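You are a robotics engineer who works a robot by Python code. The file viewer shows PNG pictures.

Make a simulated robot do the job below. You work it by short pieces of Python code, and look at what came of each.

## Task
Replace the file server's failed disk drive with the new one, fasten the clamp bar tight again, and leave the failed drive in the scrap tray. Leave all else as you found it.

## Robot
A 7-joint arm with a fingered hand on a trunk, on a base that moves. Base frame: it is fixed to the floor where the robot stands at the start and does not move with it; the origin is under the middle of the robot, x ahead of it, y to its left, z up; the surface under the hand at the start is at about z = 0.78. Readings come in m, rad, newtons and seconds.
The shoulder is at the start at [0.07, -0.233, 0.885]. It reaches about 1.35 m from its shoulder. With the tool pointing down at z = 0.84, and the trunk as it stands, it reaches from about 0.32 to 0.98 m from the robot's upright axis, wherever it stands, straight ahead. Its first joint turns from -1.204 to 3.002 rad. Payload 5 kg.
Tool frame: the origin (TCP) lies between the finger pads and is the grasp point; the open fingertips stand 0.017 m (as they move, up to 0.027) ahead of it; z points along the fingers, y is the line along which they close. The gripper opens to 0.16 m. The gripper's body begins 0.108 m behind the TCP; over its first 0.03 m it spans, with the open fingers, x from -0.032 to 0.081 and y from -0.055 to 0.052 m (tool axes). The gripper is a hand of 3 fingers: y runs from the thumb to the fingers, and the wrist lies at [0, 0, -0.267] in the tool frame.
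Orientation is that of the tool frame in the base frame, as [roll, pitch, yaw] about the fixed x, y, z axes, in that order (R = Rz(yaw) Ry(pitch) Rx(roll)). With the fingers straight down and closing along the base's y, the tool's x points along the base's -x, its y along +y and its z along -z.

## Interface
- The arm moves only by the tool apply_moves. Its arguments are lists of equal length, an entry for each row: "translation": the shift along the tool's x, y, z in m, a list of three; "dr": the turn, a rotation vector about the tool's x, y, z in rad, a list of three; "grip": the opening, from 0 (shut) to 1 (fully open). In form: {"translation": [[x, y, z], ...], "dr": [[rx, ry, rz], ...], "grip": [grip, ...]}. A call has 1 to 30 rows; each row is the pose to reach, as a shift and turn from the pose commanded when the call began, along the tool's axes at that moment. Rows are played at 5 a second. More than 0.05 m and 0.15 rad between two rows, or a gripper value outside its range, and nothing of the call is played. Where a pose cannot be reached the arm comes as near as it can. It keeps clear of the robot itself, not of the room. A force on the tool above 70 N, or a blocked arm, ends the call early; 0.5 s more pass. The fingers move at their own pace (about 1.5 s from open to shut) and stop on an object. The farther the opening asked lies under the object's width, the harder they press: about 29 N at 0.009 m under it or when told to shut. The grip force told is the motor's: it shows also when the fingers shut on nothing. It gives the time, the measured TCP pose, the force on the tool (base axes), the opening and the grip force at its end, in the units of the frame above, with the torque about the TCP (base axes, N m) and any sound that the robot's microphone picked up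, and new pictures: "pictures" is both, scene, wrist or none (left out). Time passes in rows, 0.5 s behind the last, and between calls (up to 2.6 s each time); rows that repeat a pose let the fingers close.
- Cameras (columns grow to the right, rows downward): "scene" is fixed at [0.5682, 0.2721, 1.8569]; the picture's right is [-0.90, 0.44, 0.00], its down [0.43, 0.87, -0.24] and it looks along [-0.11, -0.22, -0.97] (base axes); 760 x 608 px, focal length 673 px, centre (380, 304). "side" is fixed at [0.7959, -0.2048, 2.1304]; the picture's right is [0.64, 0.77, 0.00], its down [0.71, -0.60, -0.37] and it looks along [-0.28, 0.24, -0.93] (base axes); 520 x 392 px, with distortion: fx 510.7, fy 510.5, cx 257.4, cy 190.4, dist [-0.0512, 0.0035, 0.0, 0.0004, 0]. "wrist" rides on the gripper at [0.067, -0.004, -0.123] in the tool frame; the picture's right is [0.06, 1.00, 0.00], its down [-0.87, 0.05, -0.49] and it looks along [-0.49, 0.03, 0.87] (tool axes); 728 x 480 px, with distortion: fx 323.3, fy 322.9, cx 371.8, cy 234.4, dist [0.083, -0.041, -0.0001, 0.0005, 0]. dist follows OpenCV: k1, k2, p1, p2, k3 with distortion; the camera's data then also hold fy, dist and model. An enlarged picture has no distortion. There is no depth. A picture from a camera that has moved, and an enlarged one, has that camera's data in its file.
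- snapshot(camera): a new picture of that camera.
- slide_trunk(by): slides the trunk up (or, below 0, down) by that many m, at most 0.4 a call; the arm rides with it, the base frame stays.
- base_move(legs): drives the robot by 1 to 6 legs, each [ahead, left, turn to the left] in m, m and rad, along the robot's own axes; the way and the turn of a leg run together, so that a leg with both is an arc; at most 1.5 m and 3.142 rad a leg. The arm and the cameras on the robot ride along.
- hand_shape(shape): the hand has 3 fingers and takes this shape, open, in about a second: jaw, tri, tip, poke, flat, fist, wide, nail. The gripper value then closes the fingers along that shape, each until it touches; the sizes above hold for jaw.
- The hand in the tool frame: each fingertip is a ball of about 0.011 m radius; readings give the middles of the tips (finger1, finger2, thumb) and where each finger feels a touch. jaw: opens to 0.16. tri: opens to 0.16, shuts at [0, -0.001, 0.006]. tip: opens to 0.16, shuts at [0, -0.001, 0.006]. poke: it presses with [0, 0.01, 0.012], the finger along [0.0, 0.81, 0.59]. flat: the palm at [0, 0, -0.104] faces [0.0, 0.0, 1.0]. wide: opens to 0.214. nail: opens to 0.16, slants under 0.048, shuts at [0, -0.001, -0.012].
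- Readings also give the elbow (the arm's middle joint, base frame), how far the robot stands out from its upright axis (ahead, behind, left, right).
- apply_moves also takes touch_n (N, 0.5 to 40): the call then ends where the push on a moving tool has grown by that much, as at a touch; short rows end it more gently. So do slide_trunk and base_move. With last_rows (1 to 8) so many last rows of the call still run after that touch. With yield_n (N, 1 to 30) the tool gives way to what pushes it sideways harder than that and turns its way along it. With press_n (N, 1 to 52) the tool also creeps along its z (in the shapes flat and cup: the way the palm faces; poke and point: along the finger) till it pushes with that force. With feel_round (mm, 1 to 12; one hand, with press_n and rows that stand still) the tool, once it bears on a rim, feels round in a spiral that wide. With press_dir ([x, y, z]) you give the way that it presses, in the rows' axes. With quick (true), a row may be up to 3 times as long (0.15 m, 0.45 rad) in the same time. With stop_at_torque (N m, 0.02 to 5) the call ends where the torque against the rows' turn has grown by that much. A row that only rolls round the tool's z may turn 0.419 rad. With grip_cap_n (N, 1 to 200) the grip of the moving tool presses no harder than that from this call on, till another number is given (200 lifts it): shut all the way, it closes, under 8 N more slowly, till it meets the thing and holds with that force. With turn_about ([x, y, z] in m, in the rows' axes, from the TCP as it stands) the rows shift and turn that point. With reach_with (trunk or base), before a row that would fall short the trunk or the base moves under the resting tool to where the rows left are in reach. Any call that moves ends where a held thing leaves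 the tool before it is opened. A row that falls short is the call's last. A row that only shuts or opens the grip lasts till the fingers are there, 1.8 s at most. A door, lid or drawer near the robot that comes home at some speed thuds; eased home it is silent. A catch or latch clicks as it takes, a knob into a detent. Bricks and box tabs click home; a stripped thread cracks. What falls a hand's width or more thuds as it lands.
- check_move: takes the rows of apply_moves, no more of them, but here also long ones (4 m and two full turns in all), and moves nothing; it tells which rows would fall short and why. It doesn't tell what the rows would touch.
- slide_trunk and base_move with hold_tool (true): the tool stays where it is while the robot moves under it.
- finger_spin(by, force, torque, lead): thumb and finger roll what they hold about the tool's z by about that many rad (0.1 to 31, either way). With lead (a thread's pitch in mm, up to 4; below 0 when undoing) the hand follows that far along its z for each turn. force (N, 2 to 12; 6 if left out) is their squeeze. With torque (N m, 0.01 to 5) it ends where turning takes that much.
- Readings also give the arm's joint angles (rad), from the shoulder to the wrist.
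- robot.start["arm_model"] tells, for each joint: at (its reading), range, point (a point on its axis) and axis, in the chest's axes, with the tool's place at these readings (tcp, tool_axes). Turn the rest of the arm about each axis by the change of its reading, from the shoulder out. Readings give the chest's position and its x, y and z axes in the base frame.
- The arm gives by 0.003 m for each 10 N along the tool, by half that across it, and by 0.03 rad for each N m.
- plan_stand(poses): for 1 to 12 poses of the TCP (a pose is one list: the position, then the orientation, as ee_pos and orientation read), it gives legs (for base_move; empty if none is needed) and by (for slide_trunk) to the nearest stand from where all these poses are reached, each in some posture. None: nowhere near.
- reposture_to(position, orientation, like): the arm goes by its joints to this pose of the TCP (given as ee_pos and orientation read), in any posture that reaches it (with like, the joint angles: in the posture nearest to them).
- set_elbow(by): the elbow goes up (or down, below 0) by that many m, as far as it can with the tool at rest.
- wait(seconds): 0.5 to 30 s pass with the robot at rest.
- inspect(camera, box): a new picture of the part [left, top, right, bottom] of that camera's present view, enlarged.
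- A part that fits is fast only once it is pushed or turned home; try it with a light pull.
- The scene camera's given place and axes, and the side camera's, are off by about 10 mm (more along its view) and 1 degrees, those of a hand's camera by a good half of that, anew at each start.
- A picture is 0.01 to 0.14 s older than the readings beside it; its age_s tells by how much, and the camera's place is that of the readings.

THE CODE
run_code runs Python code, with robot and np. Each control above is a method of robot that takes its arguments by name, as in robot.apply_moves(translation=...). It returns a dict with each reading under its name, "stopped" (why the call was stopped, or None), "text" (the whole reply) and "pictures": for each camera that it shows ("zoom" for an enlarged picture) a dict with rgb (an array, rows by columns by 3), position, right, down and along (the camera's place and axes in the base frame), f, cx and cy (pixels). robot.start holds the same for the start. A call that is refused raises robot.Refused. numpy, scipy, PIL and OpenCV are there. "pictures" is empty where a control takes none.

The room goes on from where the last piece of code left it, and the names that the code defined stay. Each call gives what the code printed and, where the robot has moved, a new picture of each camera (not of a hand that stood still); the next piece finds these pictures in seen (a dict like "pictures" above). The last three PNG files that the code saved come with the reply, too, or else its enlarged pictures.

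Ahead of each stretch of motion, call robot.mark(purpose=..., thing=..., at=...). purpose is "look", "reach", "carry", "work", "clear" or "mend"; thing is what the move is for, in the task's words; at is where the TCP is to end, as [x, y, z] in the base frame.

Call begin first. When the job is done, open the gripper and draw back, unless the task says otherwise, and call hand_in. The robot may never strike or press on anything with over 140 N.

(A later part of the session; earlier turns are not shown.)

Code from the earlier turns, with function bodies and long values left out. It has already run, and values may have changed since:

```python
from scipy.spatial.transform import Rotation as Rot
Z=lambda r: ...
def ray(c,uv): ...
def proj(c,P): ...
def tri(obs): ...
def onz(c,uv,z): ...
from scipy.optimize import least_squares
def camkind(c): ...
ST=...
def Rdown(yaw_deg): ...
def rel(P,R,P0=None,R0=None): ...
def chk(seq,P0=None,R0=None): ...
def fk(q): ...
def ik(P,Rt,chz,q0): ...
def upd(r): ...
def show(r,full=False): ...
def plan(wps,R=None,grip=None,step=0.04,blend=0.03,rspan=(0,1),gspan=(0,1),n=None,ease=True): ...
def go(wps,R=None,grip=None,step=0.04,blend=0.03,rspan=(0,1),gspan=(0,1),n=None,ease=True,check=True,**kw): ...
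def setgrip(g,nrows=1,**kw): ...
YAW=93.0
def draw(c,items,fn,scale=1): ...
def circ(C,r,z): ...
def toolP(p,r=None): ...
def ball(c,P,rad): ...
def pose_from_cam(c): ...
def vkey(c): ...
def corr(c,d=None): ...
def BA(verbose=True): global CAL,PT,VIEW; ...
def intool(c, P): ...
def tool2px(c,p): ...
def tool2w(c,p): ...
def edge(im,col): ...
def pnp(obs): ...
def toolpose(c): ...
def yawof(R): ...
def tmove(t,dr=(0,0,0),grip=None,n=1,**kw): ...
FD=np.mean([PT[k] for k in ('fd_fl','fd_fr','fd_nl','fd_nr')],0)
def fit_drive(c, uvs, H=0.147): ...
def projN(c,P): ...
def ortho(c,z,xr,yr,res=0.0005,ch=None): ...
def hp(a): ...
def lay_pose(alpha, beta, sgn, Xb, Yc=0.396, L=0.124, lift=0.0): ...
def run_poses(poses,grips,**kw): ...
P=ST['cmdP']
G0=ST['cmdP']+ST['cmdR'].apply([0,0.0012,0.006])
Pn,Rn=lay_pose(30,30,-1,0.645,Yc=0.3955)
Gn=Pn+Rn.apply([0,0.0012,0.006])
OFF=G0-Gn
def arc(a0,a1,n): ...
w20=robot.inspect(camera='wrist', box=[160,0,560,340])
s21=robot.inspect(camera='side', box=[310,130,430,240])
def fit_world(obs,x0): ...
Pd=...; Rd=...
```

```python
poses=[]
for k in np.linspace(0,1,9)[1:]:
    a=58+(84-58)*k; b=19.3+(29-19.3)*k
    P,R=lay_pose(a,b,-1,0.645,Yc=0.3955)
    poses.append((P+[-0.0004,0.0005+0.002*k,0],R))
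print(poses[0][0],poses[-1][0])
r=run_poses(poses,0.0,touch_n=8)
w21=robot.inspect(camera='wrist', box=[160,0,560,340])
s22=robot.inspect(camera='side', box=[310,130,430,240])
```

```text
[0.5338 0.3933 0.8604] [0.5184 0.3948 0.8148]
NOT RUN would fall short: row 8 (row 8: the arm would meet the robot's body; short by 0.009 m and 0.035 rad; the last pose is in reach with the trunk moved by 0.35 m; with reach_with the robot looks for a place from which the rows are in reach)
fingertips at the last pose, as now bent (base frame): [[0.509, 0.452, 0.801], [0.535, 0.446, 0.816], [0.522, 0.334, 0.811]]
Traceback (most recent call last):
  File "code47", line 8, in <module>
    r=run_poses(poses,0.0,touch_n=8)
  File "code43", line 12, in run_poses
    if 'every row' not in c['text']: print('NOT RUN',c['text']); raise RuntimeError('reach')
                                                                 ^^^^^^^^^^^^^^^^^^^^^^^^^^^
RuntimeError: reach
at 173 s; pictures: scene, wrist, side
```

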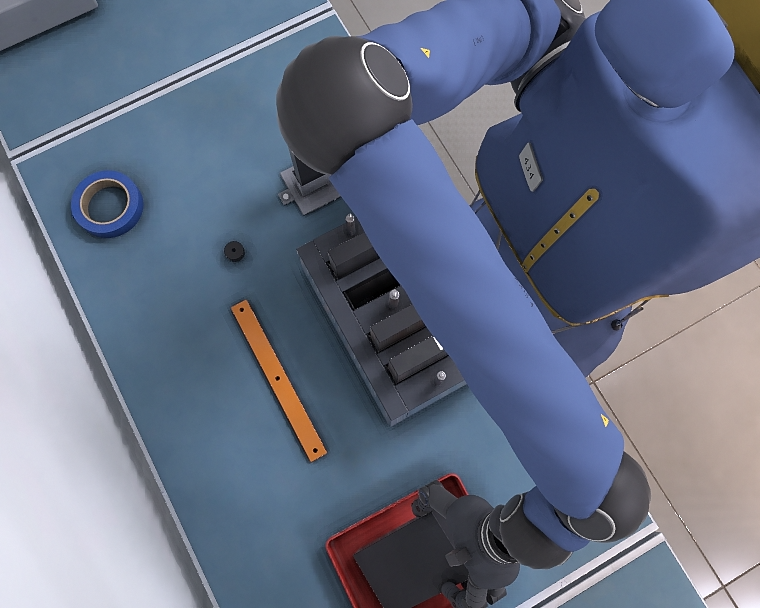

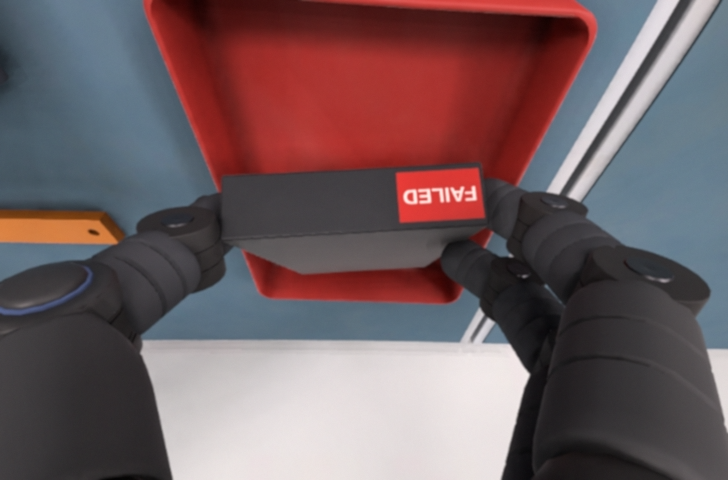

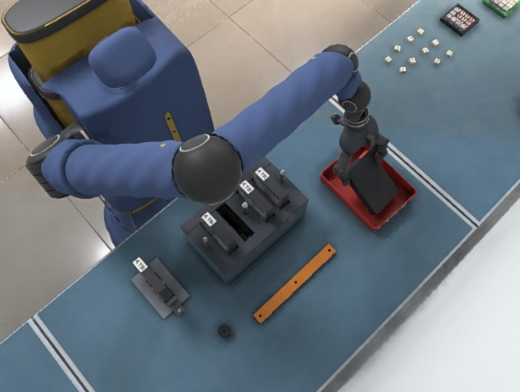

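```python
poses=[]
for k in np.linspace(0,1,9)[1:]:
    a=58+(84-58)*k; b=19.3+(24-19.3)*k
    P,R=lay_pose(a,b,-1,0.645,Yc=0.3955)
    poses.append((P+[-0.0004,0.0005+0.002*k,0],R))
r=run_poses(poses,0.0,touch_n=8)
w21=robot.inspect(camera='wrist', box=[160,0,560,340])
s22=robot.inspect(camera='side', box=[310,130,430,240])
```

```text
t: 175.5 | ee_pos: [0.5191, 0.3941, 0.8173] | orientation: [3.14, 0.417, -3.131] | force: [-0.9, -0.4, 6.6] | moment: [0.62, -0.29, 0.04] | finger_gap: 0.0911 | gripper_force: 11.7 | fingertips: [[0.0149, 0.0581, 0.0067], [-0.0149, 0.0513, 0.0053], [0.0003, -0.0611, 0.0047]] | touch: [[0.0137, 0.0495, 0.0053], [-0.0153, 0.051, 0.015], [0.0012, -0.0515, 0.0059]] | joint angles: [2.196, -0.356, -1.627, 1.733, -1.408, 0.166, 2.086] | joints allow a turn about the tool's z of: [0.873, -0.175]
at 176 s; pictures: scene, wrist, side, 178_zoom.png, 179_zoom.png
```

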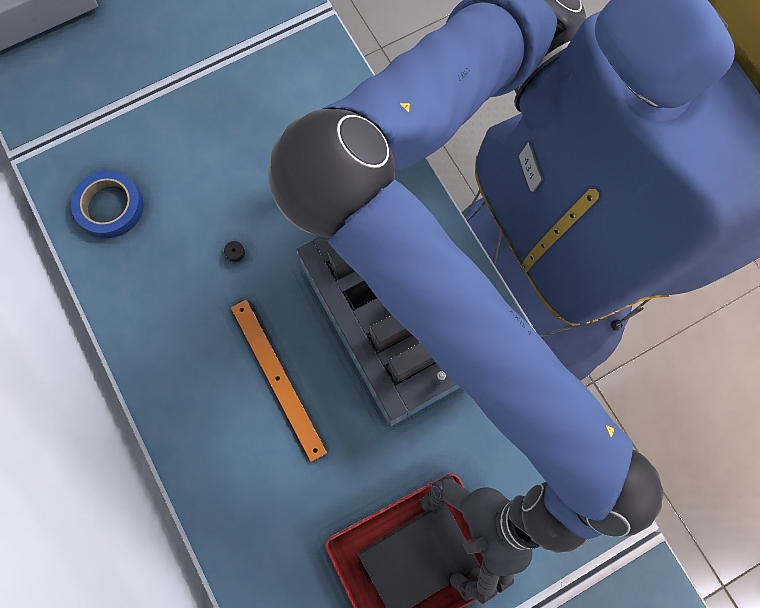

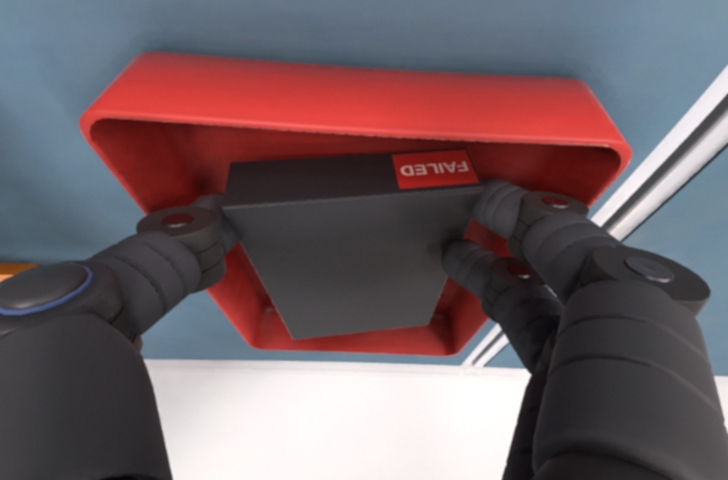

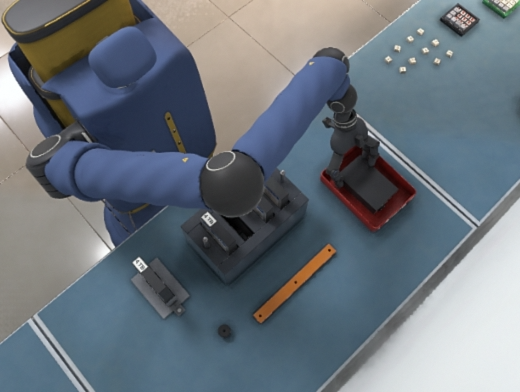

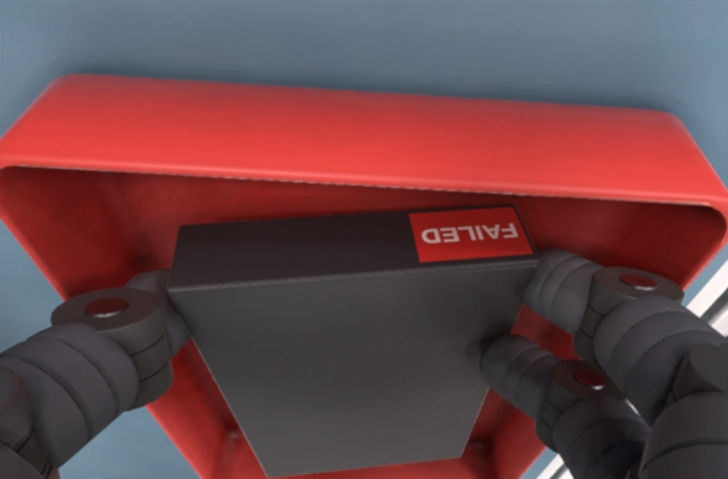

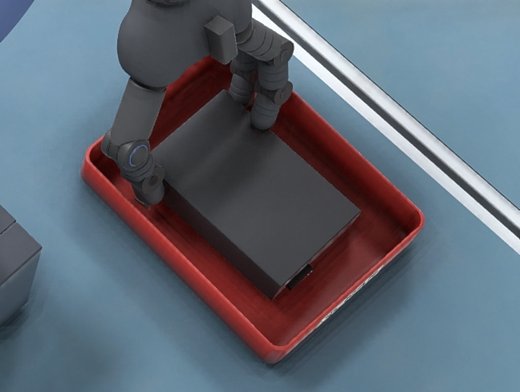

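```python
robot.mark(purpose='clear',thing='failed drive',at=[0.525,0.39,0.92])
r=upd(robot.apply_moves(translation=[[0,0,0]]*4,dr=[[0,0,0]]*4,grip=[0.59,0.62,0.655,0.69])); ST['grip']=0.69; show(r)
s23=robot.inspect(camera='side', box=[310,130,430,240])
ND=np.mean([PT[k] for k in ('new_fl','new_fr','new_nl','new_nr')],0); print(ND)
P=ST['cmdP']
wps=[[P[0],P[1],0.93],[0.53,0.23,1.035],[0.45,-0.10,1.04],[ND[0],ND[1],1.02],[ND[0],ND[1],0.972]]
kw=dict(R=Rdown(YAW),grip=0.80,blend=[0.05,0.06,0.06,0.03],rspan=(0.08,0.75),gspan=(0.2,0.8),step=0.045)
rows=plan(wps,**kw); print(len(rows['grip']), robot.check_move(**rows)['text'])
```

```text
t: 178.2 | ee_pos: [0.5188, 0.3941, 0.8177] | orientation: [3.138, 0.416, -3.133] | force: [-0.2, -1.2, 0.0] | mean force: [-0.07, -0.76, 0.01] | moment: [0.08, -0.03, -0.03] | finger_gap: 0.1094 | gripper_force: 0.0 | fingertips: [[0.015, 0.0646, 0.0053], [-0.0145, 0.0651, 0.006], [0.0007, -0.067, 0.0052]] | touch: [[0.0186, 0.0835, -0.01], -, -] | joint angles: [2.196, -0.354, -1.625, 1.735, -1.407, 0.164, 2.087] | joints allow a turn about the tool's z of: [0.873, -0.175]
[ 0.4319 -0.2234  0.9393]
20 every row is in reach
fingertips at the last pose, as now bent (base frame): [[0.37, -0.239, 0.971], [0.369, -0.209, 0.971], [0.501, -0.217, 0.971]]
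at 178 s; pictures: scene, wrist, side, 182_zoom.png
```

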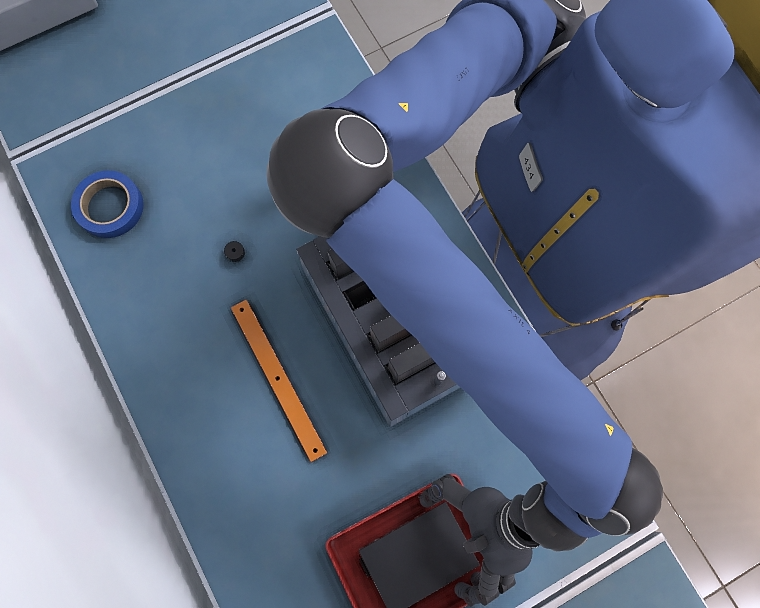

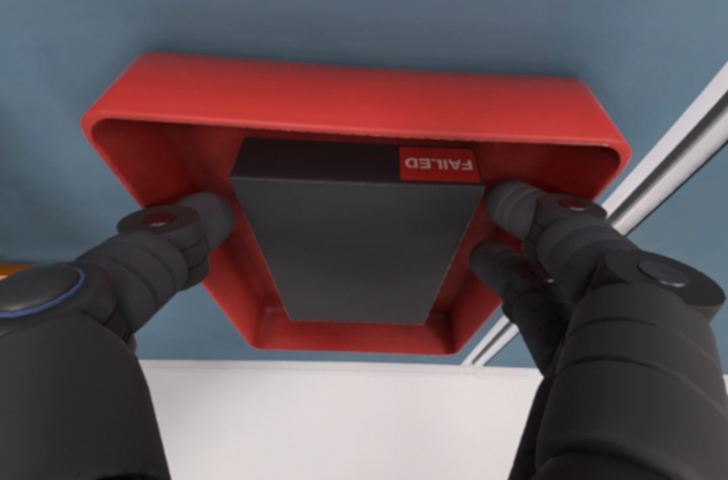

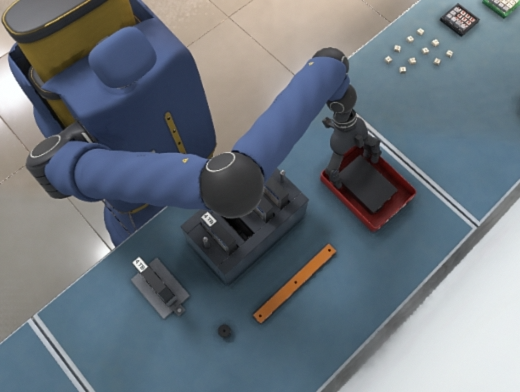

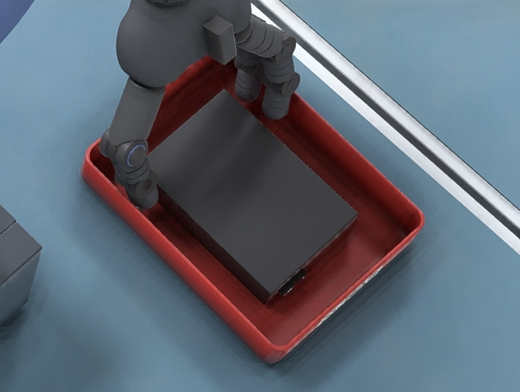

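```python
robot.mark(purpose='reach',thing='new drive',at=[ND[0],ND[1],0.972])
wps=[[P[0],P[1]-0.002,P[2]+0.012],[P[0]+0.004,P[1]-0.005,0.93],[0.53,0.23,1.035],[0.45,-0.10,1.04],[ND[0],ND[1],1.02],[ND[0],ND[1],0.972]]
kw.update(blend=[0.005,0.05,0.06,0.06,0.03],step=0.042)
r=go(wps,**kw)
w22=robot.inspect(camera='wrist', box=[215,60,515,300])
w23=robot.inspect(camera='wrist', box=[230,280,500,480])
s24=robot.inspect(camera='side', box=[310,130,430,240])
for w in (w22,w23):
    c=corr(Z(w)); print({n:proj(c,PT[n]).round(0).tolist() for n in PT if 0<proj(c,PT[n])[0]<728 and 0<proj(c,PT[n])[1]<480})
```

```text
t: 183.6 | ee_pos: [0.4354, -0.2199, 0.9759] | orientation: [3.131, -0.013, -1.518] | force: [1.1, -0.4, -0.4] | moment: [0.02, 0.02, -0.01] | finger_gap: 0.1279 | gripper_force: 0.0 | fingertips: [[0.0152, 0.074, 0.007], [-0.0152, 0.0748, 0.0069], [0.0, -0.0754, 0.0055]] | joint angles: [2.805, 0.787, -2.051, 2.396, -1.29, 0.894, -0.105] | joints allow a turn about the tool's z of: [2.967, -2.793]
{'new_nl': [563.0, 222.0], 'new_nr': [545.0, 305.0], 'new_fl': [175.0, 199.0], 'new_fr': [183.0, 289.0], 'bolt': [194.0, 128.0]}
{'pinA': [228.0, 333.0], 'f_nl': [385.0, 454.0], 'box_nl': [502.0, 127.0], 'tray_nl': [222.0, 464.0], 'barA_n': [280.0, 304.0], 'barA_f': [176.0, 303.0], 'fd_fl': [86.0, 445.0], 'fd_nl': [389.0, 448.0], 'd1_fr': [76.0, 399.0], 'd1_nr': [397.0, 405.0], 'd1_lab_nr': [395.0, 401.0], 'd1_lab_fr': [291.0, 399.0], 'd1_lab_fl': [291.0, 362.0], 'd1_lab_nl': [397.0, 364.0]}
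at 184 s; pictures: scene, wrist, side, 187_zoom.png, 188_zoom.png, 189_zoom.png
```

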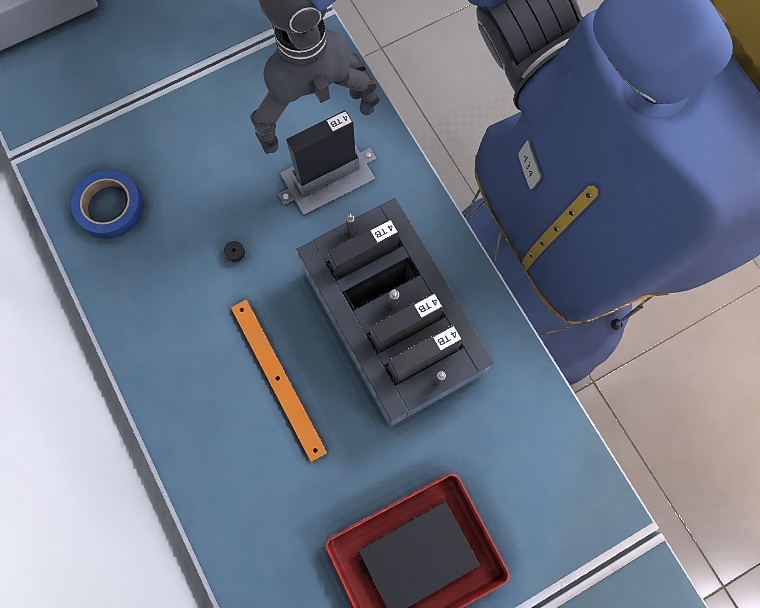

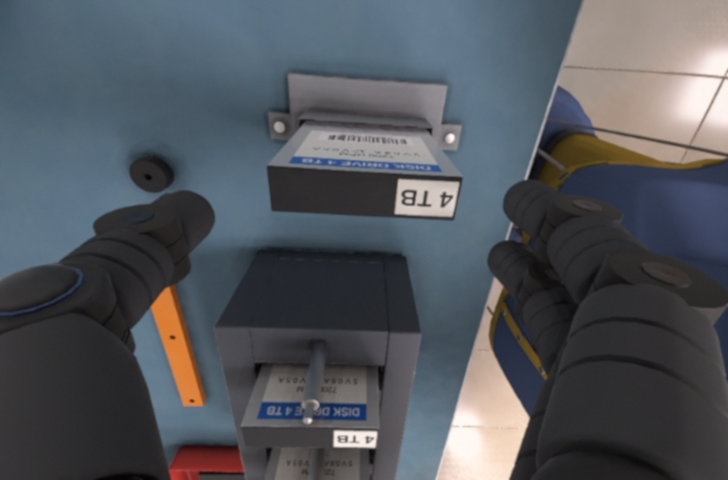

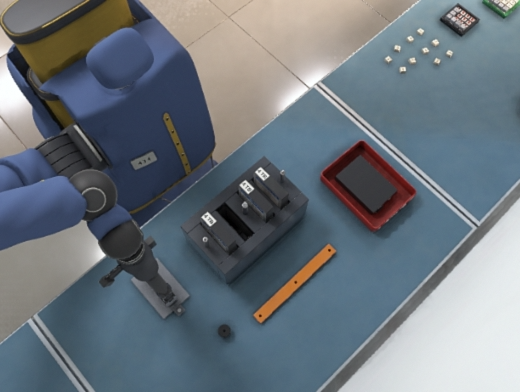

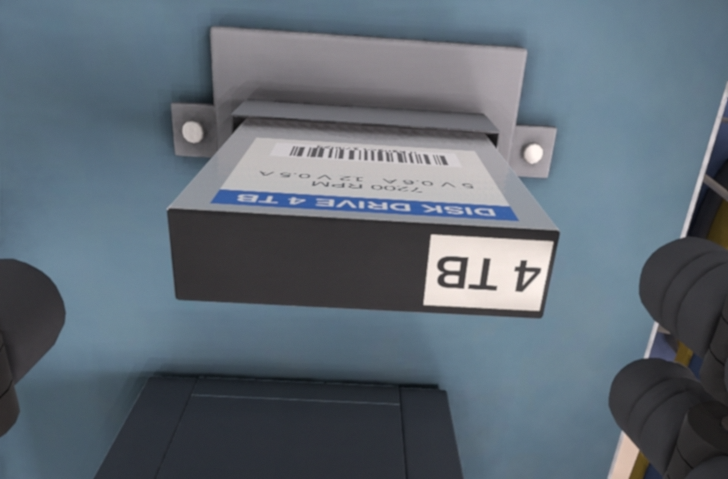

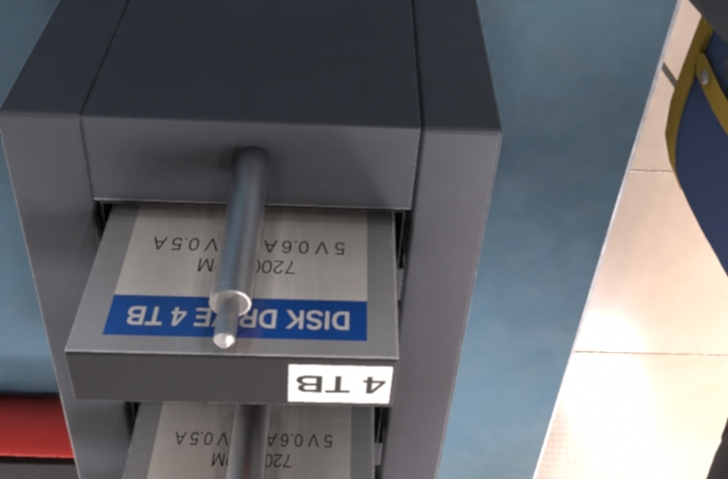

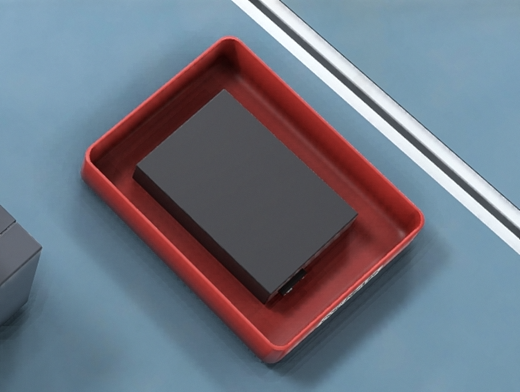

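```python
obs=[(Z(w22),uv,n) for n,uv in {'new_nl':(559,231),'new_nr':(541,317),'new_fl':(167,208),'new_fr':(176,299),'bolt':(192,131)}.items()]
obs+=[(Z(w23),uv,n) for n,uv in {'pinA':(224,341),'box_nl':(501,132),'d1_lab_fl':(289,365),'d1_lab_nl':(392,367),'d1_lab_nr':(389,403),'d1_lab_fr':(288,401)}.items()]
pnp(obs)
o,R=toolpose(Z(w22)); print('tool',o,yawof(R),R.apply([0,0,1]))
print(pose_from_cam(Z(w22)))
hx,hy=0.0127,0.0504
uvs={'al':(167,208),'ar':(559,231),'bl':(176,299),'br':(541,317)}
M={'al':[hx,-hy,0],'ar':[hx,hy,0],'bl':[-hx,-hy,0],'br':[-hx,hy,0]}
c=corr(Z(w22))
def f(x): return np.concatenate([proj(c,x[:3]+Rdown(x[3]).apply(M[k]))-uv for k,uv in uvs.items()])
s=least_squares(f,np.r_[ND,93],x_scale=[.01,.01,.01,1]); print(s.x,s.fun.round(1))
NDP,NDR=s.x[:3],Rdown(s.x[3])
tgt=NDP+NDR.apply([0,-0.0008,0.0182])
t,d=rel(tgt,NDR,o,R); print(t,d)
print(robot.check_move(translation=[t],dr=[d],grip=[0.7])['text'])
```

```text
pnp [ 0.0021 -0.0042  0.0004 -0.0093 -0.0032  0.0001] rms 1.3516615410247852
tool [ 0.4344 -0.2215  0.9764] 92.99217690205406 [-0.0047 -0.0028 -1.    ]
(array([ 0.4335, -0.2199,  0.9794]), Rotation.from_matrix(array([[ 0.054 , -0.9985, -0.0064],
                            [-0.9985, -0.0539, -0.0124],
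                            [ 0.012 ,  0.0071, -0.9999]])))
[ 0.4319 -0.2232  0.9393 92.9347] [ 0.2  0.2  0.  -0.5 -0.1 -0.1 -0.1  0.5]
[0.001407530395326476, 0.001508092297071931, 0.05529769419507584] [0.004857149154562985, -0.002598773802877413, 0.0009973411848427703]
every row is in reach
fingertips at the last pose, as now bent (base frame): [[0.36, -0.242, 0.915], [0.358, -0.212, 0.914], [0.509, -0.219, 0.916]]
at 184 s; pictures: scene, wrist, side
```

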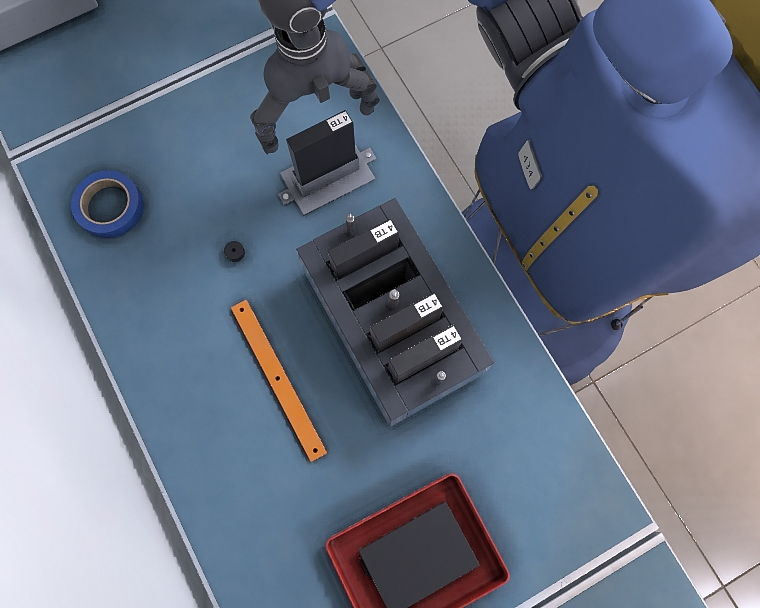

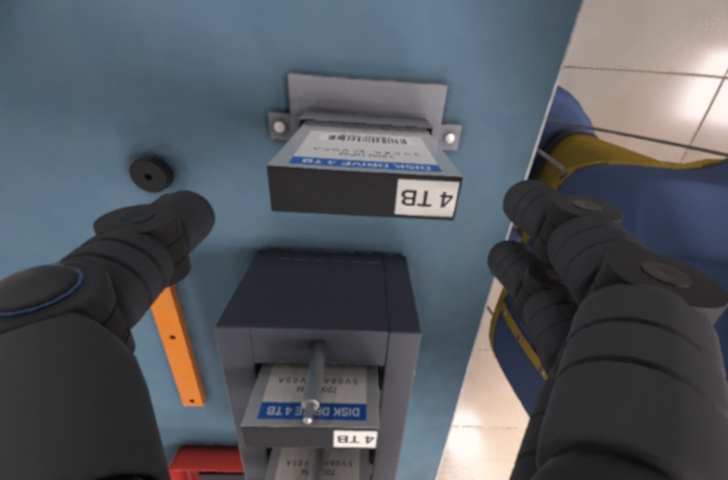

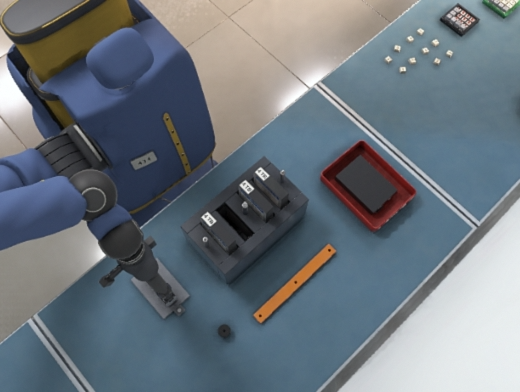

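```python
robot.mark(purpose='reach',thing='new drive',at=tgt.tolist())
r=tmove(t,dr=d,grip=0.73,n=4)
w24=robot.inspect(camera='wrist', box=[180,60,550,340])
```

```text
t: 184.9 | ee_pos: [0.4329, -0.2229, 0.923] | orientation: [3.141, -0.009, -1.52] | force: [0.3, 0.6, -0.3] | moment: [-0.03, 0.02, 0.03] | finger_gap: 0.1179 | gripper_force: 0.1 | fingertips: [[0.0143, 0.0668, 0.0063], [-0.0148, 0.0681, 0.0067], [0.0005, -0.0669, 0.0065]] | joint angles: [2.733, 0.815, -2.058, 2.478, -1.232, 0.78, -0.024] | joints allow a turn about the tool's z of: [2.967, -2.967]
at 185 s; pictures: scene, wrist, side, 194_zoom.png
```

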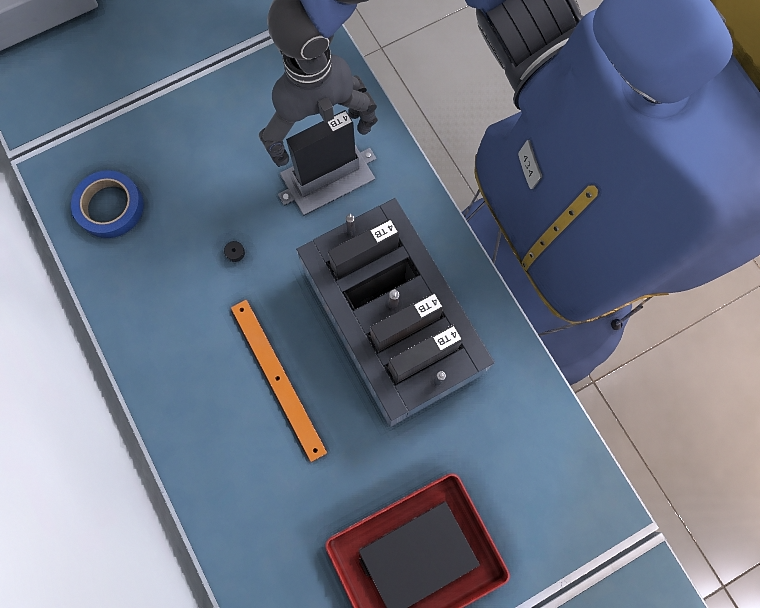

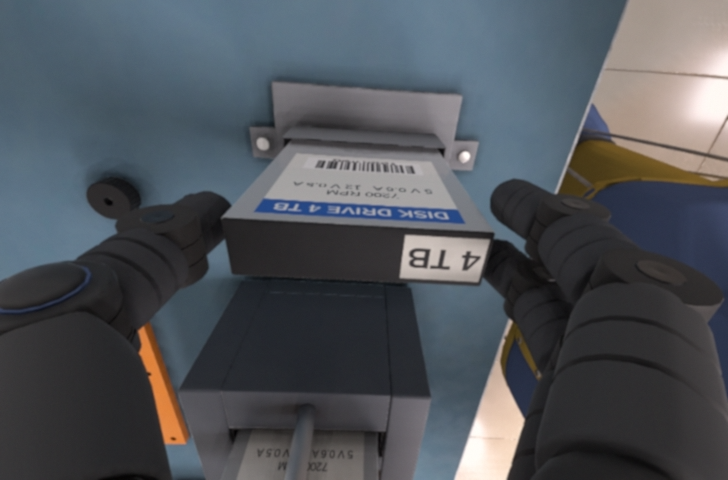

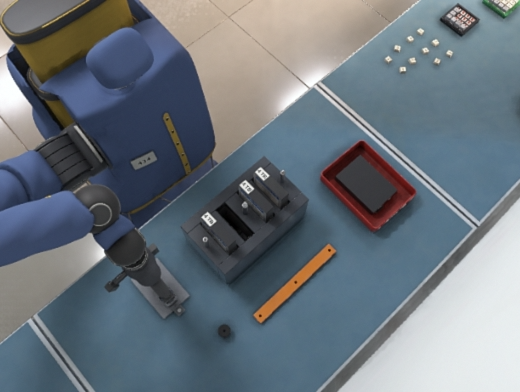

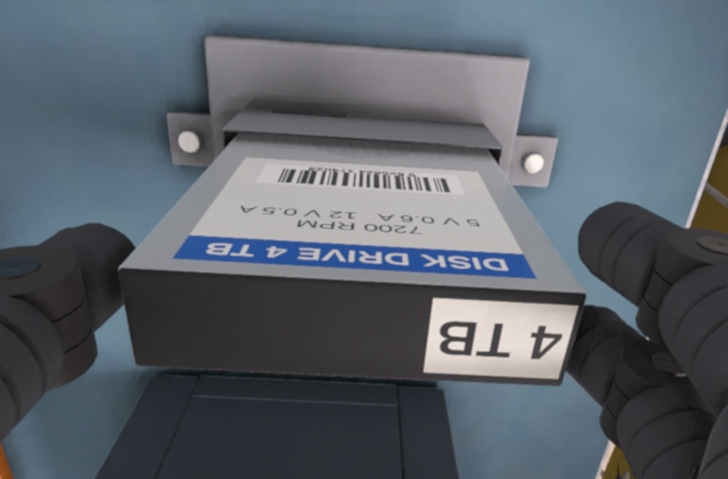

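```python
r=setgrip(0.0,grip_cap_n=200)
assert r['gripper_force']>20 and 0.08<r['finger_gap']<0.1
robot.mark(purpose='carry',thing='new drive',at=[FD[0],FD[1],1.058])
r=tmove([0,0,-0.055],n=5)
w25=robot.inspect(camera='wrist', box=[180,60,550,340])
P=ST['cmdP']
wps=[[P[0],P[1],1.03],[0.438,-0.155,1.122],[FD[0],FD[1],1.128],[FD[0],FD[1],1.062]]
kw=dict(R=Rdown(YAW),grip=0.0,blend=[0.04,0.04,0.028],step=0.028)
rows=plan(wps,**kw); print(len(rows['grip']), robot.check_move(**rows)['text'])
```

```text
t: 186.6 | ee_pos: [0.4325, -0.223, 0.9229] | orientation: [3.14, -0.007, -1.52] | force: [4.1, 0.2, 0.0] | mean force: [0.24, 0.09, 0.1] | moment: [0.01, 0.11, 0.05] | finger_gap: 0.0883 | gripper_force: 28.6 | fingertips: [[0.0144, 0.0535, 0.0057], [-0.0151, 0.053, 0.0074], [-0.0001, -0.0593, 0.0053]] | touch: [[0.0134, 0.052, 0.0031], [-0.0128, 0.0518, 0.0049], [-0.0004, -0.0487, 0.005]] | joint angles: [2.733, 0.817, -2.058, 2.478, -1.232, 0.782, -0.026] | joints allow a turn about the tool's z of: [2.967, -2.967]
t: 188.1 | ee_pos: [0.4323, -0.2214, 0.977] | orientation: [3.137, -0.009, -1.516] | force: [0.3, -0.4, -5.9] | moment: [0.01, 0.02, 0.03] | finger_gap: 0.0876 | gripper_force: 28.3 | fingertips: [[0.0144, 0.0535, 0.0057], [-0.0157, 0.0532, 0.0056], [0.001, -0.0571, 0.0049]] | touch: [[0.0132, 0.0525, 0.0047], [-0.0129, 0.0511, 0.0038], [0.0, -0.0495, 0.0055]] | joint angles: [2.801, 0.798, -2.039, 2.403, -1.297, 0.892, -0.103] | joints allow a turn about the tool's z of: [2.967, -2.793]
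16 every row is in reach
fingertips at the last pose, as now bent (base frame): [[0.398, 0.003, 1.055], [0.397, 0.033, 1.055], [0.507, 0.024, 1.057]]
at 188 s; pictures: scene, wrist, side, 198_zoom.png
```

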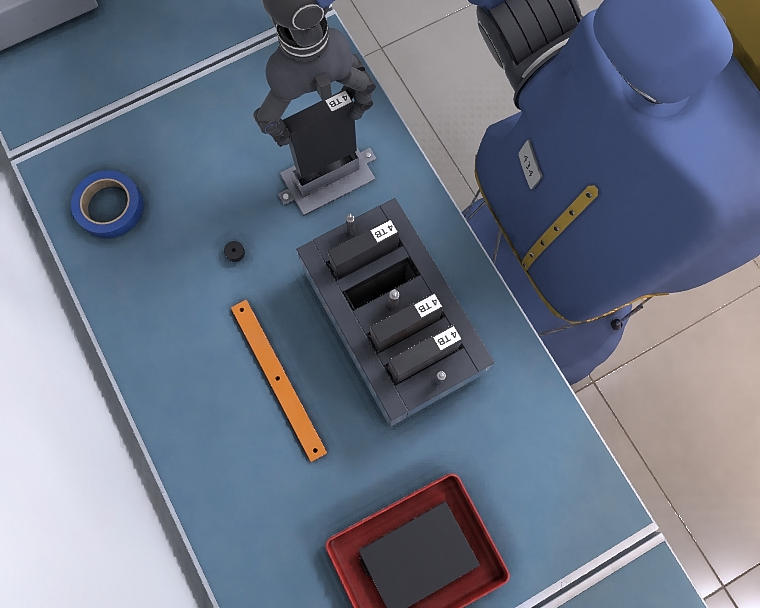

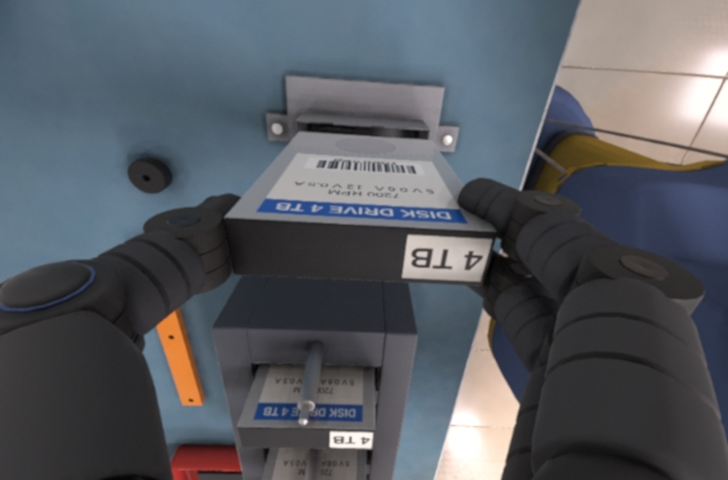

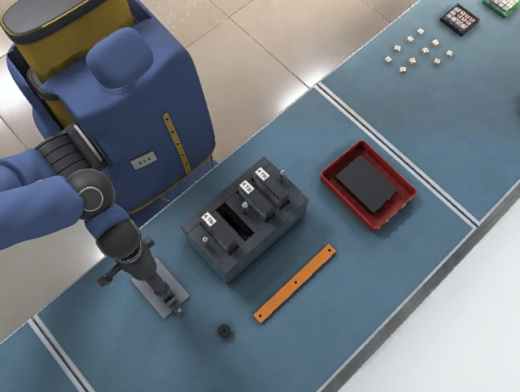

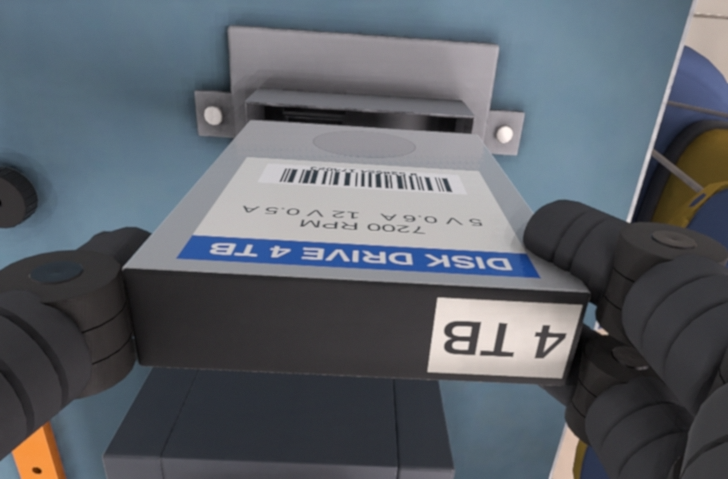

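```python
r=go(wps,**kw)
w26=robot.inspect(camera='wrist', box=[270,40,470,180])
w27=robot.inspect(camera='wrist', box=[180,60,550,340])
s25=robot.inspect(camera='scene', box=[330,235,440,335])
for w in (w26,w27):
    c=corr(Z(w)); print({n:proj(c,PT[n]).round(0).tolist() for n in PT if 0<proj(c,PT[n])[0]<728 and 0<proj(c,PT[n])[1]<480})
```

```text
t: 191.7 | ee_pos: [0.4492, 0.0207, 1.0615] | orientation: [-3.138, -0.002, -1.519] | force: [-0.2, 1.5, -6.6] | moment: [0.01, 0.0, -0.02] | finger_gap: 0.0877 | gripper_force: 29.2 | fingertips: [[0.0144, 0.0535, 0.0057], [-0.0151, 0.0542, 0.0058], [0.001, -0.0571, 0.0049]] | touch: [[0.0132, 0.0529, 0.0034], [-0.0128, 0.0523, 0.0039], [-0.0007, -0.0488, 0.005]] | joint angles: [2.688, 0.391, -1.778, 2.112, -1.168, 0.99, 0.199] | joints allow a turn about the tool's z of: [2.793, -3.316]
{'f_nl': [585.0, 392.0], 'fd_fl': [88.0, 347.0], 'fd_fr': [94.0, 469.0], 'fd_nl': [594.0, 379.0], 'd1_fr': [80.0, 200.0], 'd1_nr': [620.0, 238.0], 'd1_lab_nr': [617.0, 226.0], 'd1_lab_fr': [443.0, 214.0], 'd1_lab_fl': [452.0, 93.0], 'd1_lab_nl': [633.0, 105.0]}
{'pinB': [344.0, 478.0], 'nut': [354.0, 292.0], 'f_nl': [481.0, 161.0], 'f_nr': [474.0, 207.0], 'd4_nr': [439.0, 427.0], 'box_nr': [475.0, 426.0], 'box_fr': [218.0, 414.0], 'tray_nl': [305.0, 447.0], 'tray_fl': [60.0, 430.0], 'fd_fl': [236.0, 138.0], 'fd_fr': [239.0, 199.0], 'fd_nl': [485.0, 154.0], 'fd_nr': [476.0, 213.0], 'stud': [355.0, 277.0], 'd1_fr': [232.0, 66.0], 'd1_nr': [499.0, 84.0], 'd1_lab_nr': [497.0, 79.0], 'd1_lab_fr': [411.0, 73.0], 'd1_lab_fl': [415.0, 13.0], 'd1_lab_nl': [505.0, 19.0], 'd3_fl': [245.0, 294.0], 'd3_fr': [247.0, 339.0], 'd3_nl': [461.0, 307.0], 'd3_nr': [454.0, 350.0], 'd3_lab_fl': [390.0, 308.0], 'd3_lab_nl': [457.0, 312.0], 'd3_lab_nr': [451.0, 347.0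], 'd3_lab_fr': [387.0, 344.0], 'd4_fl': [250.0, 383.0], 'd4_fr': [252.0, 420.0], 'd4_nl': [446.0, 393.0], 'd4_lab_fl': [381.0, 395.0], 'd4_lab_nl': [443.0, 398.0], 'd4_lab_fr': [379.0, 424.0]}
at 192 s; pictures: scene, wrist, side, 203_zoom.png, 204_zoom.png, 205_zoom.png
```

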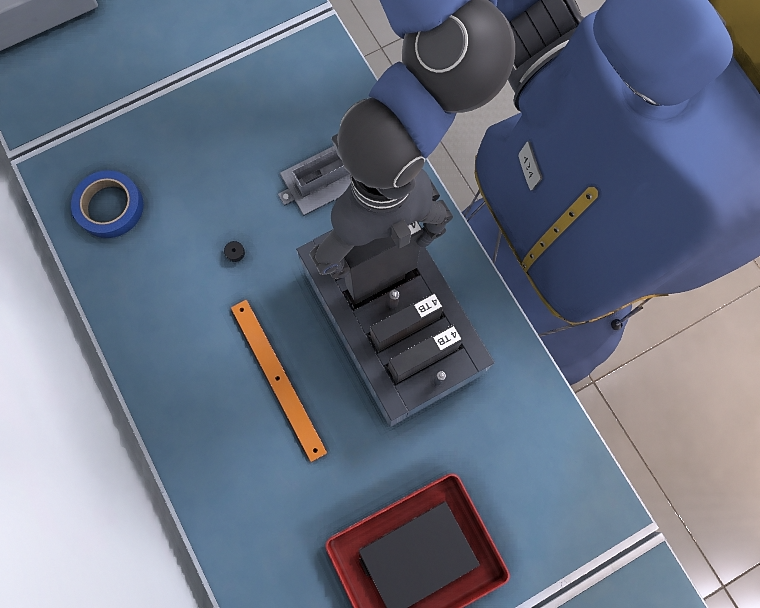

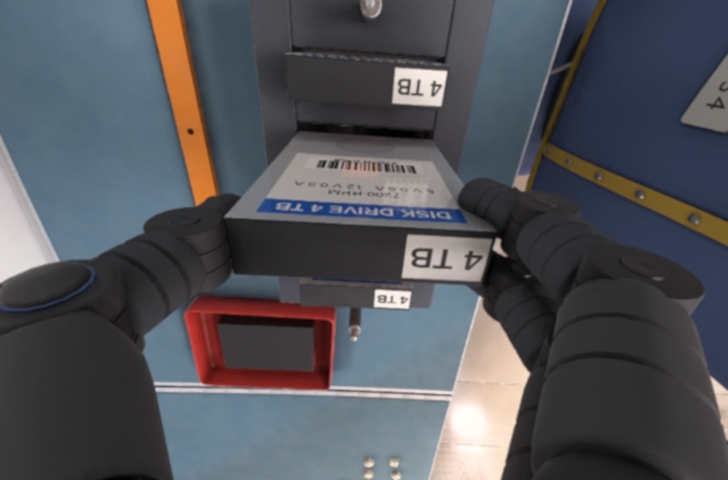

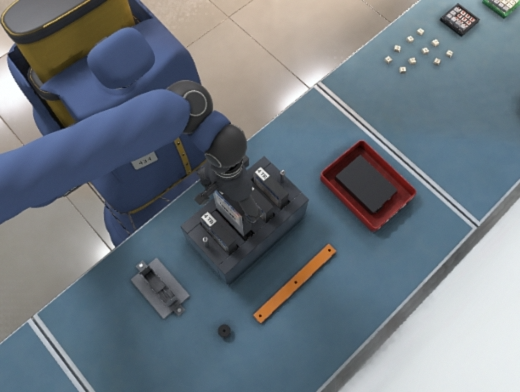

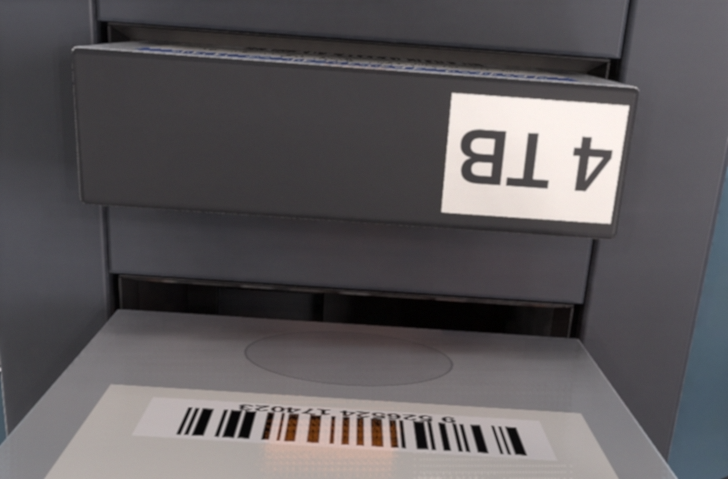

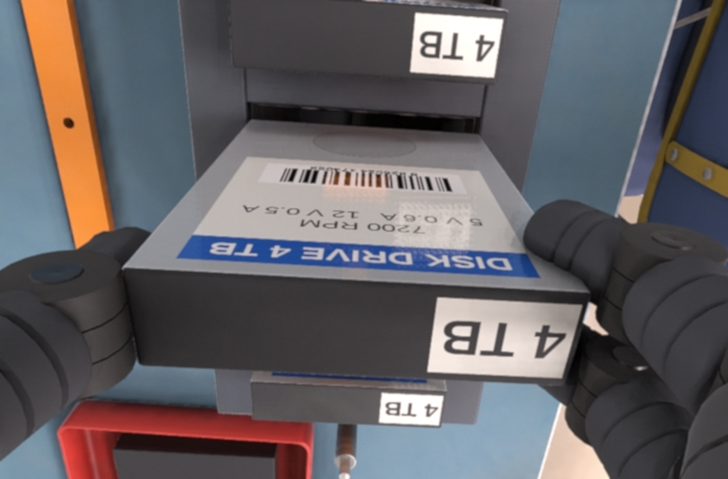

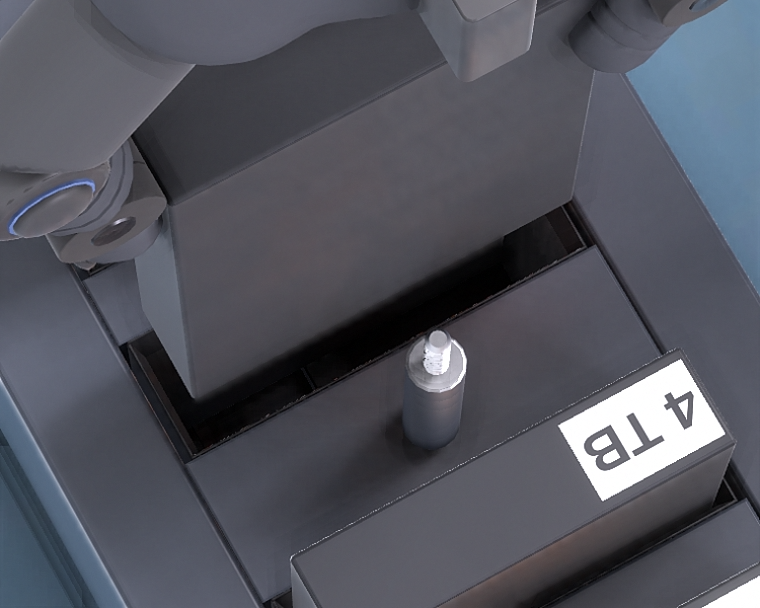

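```python
obs=[(Z(w26),uv,n) for n,uv in {'d1_fr':(80,202),'d1_nr':(615,238),'d1_lab_nr':(612,225),'d1_lab_fr':(442,212),'d1_lab_fl':(452,93),'d1_lab_nl':(630,106)}.items()]
obs+=[(Z(w27),uv,n) for n,uv in {'pinB':(344,477),'d4_nr':(439,426),'box_nr':(474,425),'box_fr':(217,413),'d4_fl':(250,382),'d4_fr':(251,419),'d4_nl':(446,392),'d4_lab_fl':(381,394)}.items()]
pnp(obs)
o,R=toolpose(Z(w26)); print('tool',o,yawof(R),R.apply([0,0,1]))
Pd,Rd=fit_world([(Z(w27),'al',(124,269)),(Z(w27),'ar',(589,293)),(Z(w27),'bl',(140,364)),(Z(w27),'br',(565,384)),(Z(w26),'Al',(119,309)),(Z(w26),'Ar',(579,338)),
  (Z(s25),'Bl',(193,399)),(Z(s25),'Br',(573,199)),(Z(s25),'bl',(170,207))],(o,Rdown(93)))
print('drive top',Pd,'bottom',Pd+Rd.apply([0,0,0.147]),'yaw',yawof(Rd),Rd.apply([0,0,1]),'target',FD)
c=corr(Z(w26)); cs=corr(Z(s25))
m=[onz(c,(110,273),0.9055),onz(c,(584,304),0.9055),onz(cs,(186,463),0.9055),onz(cs,(596,244),0.9055)]; print(np.array(m),np.mean(m,0))
```

```text
pnp [-0.0001  0.0011 -0.0013  0.0023  0.0014  0.0008] rms 0.9675741502214972
tool [0.4499 0.0197 1.0613] 93.07876830365318 [ 0.0028 -0.004  -1.    ]
res [-1.3 -2.6  3.6 -0.5 -0.8  0.4  0.4  1.  -1.2 -1.8 -0.6  0.1  2.1  0.4 -0.3  0.7  0.8  2.8]
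al [0.4989 0.0096 1.0803]
ar [0.3982 0.0047 1.0801]
bl [0.4977 0.035  1.0803]
br [0.397  0.03   1.0801]
Al [0.4992 0.0097 0.9333]
Ar [0.3986 0.0048 0.9331]
Bl [0.498  0.0351 0.9333]
Br [0.3973 0.0301 0.9331]
drive top [0.4479 0.0198 1.0802] bottom [0.4483 0.0199 0.9332] yaw 92.79387571350236 [ 0.0024  0.0007 -1.    ] target [0.4495 0.022  0.959 ]
[[0.5062 0.0083 0.9055]
 [0.393  0.0024 0.9055]
 [0.5044 0.0412 0.9055]
 [0.3921 0.0355 0.9055]] [0.4489 0.0219 0.9055]
at 192 s; pictures: none, as the robot has not moved
```

```python
robot.mark(purpose='work',thing='new drive',at=[FD[0],FD[1],0.941])
lat=R.inv().apply([0.0010,0.0020,0]); down=R.inv().apply([0,0,-1.0])
zs=np.r_[0.005,0.010,0.016,np.linspace(0.022,0.118,17)]
T=[(lat*min(1,z/0.010)+down*z).tolist() for z in zs]; D=[[0,0,-0.002*min(1,z/0.01)] for z in zs]
r=upd(robot.apply_moves(translation=T,dr=D,grip=[0.0]*len(T),touch_n=9)); show(r)
w28=robot.inspect(camera='wrist', box=[180,60,550,340])
```

```text
t: 196.8 | ee_pos: [0.4524, 0.0238, 0.9454] | orientation: [3.141, -0.002, -1.518] | force: [-1.0, -0.5, -5.3] | moment: [-0.11, 0.12, 0.03] | finger_gap: 0.0876 | gripper_force: 28.9 | fingertips: [[0.0153, 0.0535, 0.0062], [-0.0151, 0.0542, 0.0058], [0.001, -0.0571, 0.0049]] | touch: [[0.0137, 0.0512, 0.0046], [-0.0134, 0.0523, 0.0041], [-0.0006, -0.0492, 0.0046]] | joint angles: [2.538, 0.38, -1.787, 2.26, -1.065, 0.778, 0.361] | joints allow a turn about the tool's z of: [2.618, -3.316]
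at 197 s; pictures: scene, wrist, side, 208_zoom.png
```

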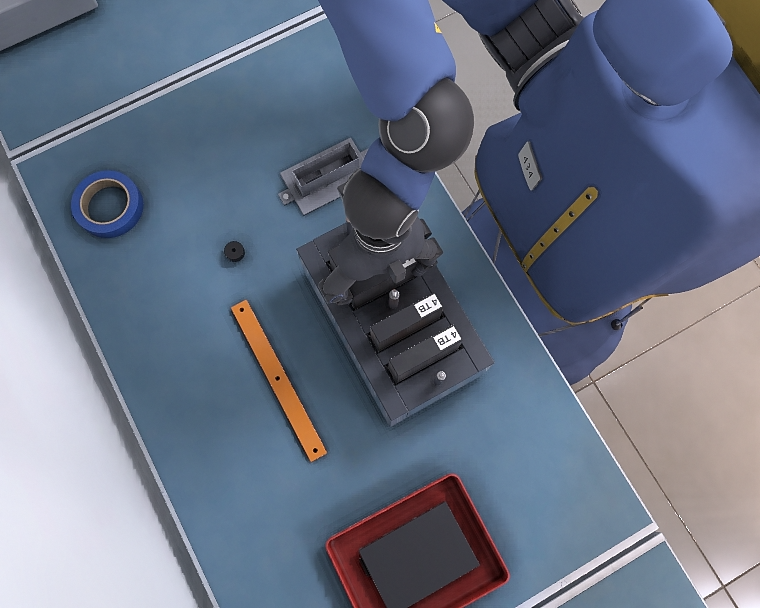

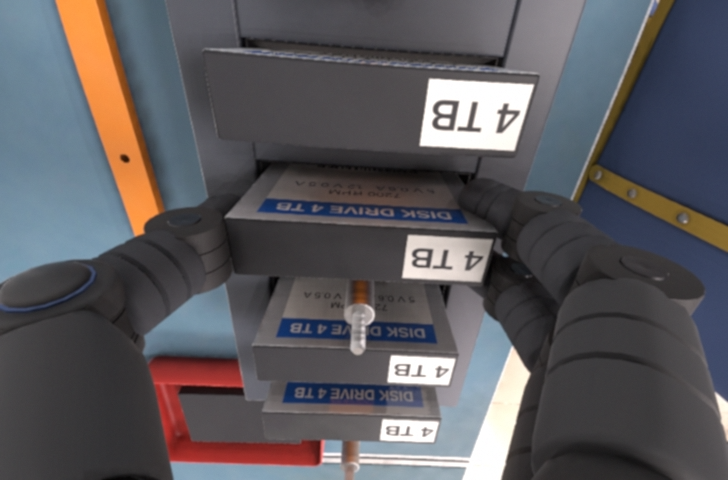

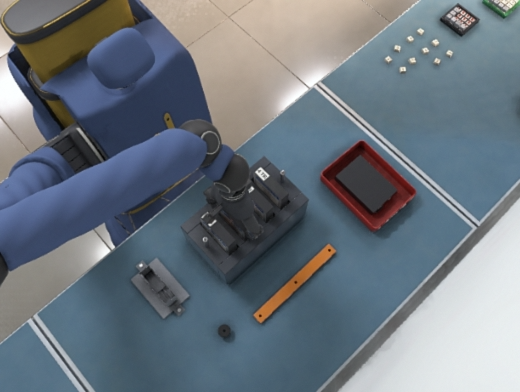

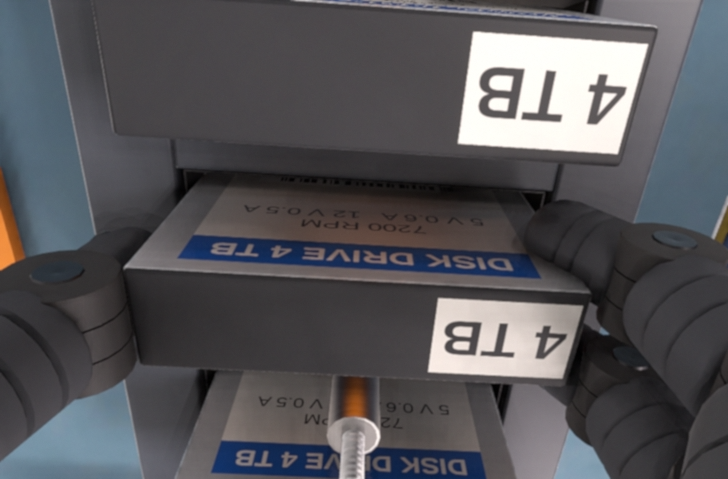

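```python
r=tmove([0.0005,0.0012,0.017],n=10,touch_n=30)
w29=robot.inspect(camera='wrist', box=[180,60,550,340])
```

```text
t: 199.5 | ee_pos: [0.4521, 0.0234, 0.9394] | orientation: [3.141, -0.002, -1.518] | force: [2.4, 0.0, -2.2] | moment: [-0.08, 0.12, -0.01] | finger_gap: 0.0867 | gripper_force: 28.8 | fingertips: [[0.0153, 0.0535, 0.0062], [-0.0151, 0.0542, 0.0058], [-0.0004, -0.057, 0.004]] | touch: [[0.0133, 0.0521, 0.0027], [-0.0139, 0.052, 0.003], [0.0, -0.049, 0.0044]] | joint angles: [2.527, 0.382, -1.782, 2.267, -1.068, 0.77, 0.367] | joints allow a turn about the tool's z of: [2.618, -3.316] | heard: snap | stopped in row 10: the force on the tool changed by as much as was asked; the commanded pose now lies on the row's line, as far along as the tool got
at 199 s; pictures: scene, wrist, side, 211_zoom.png
```

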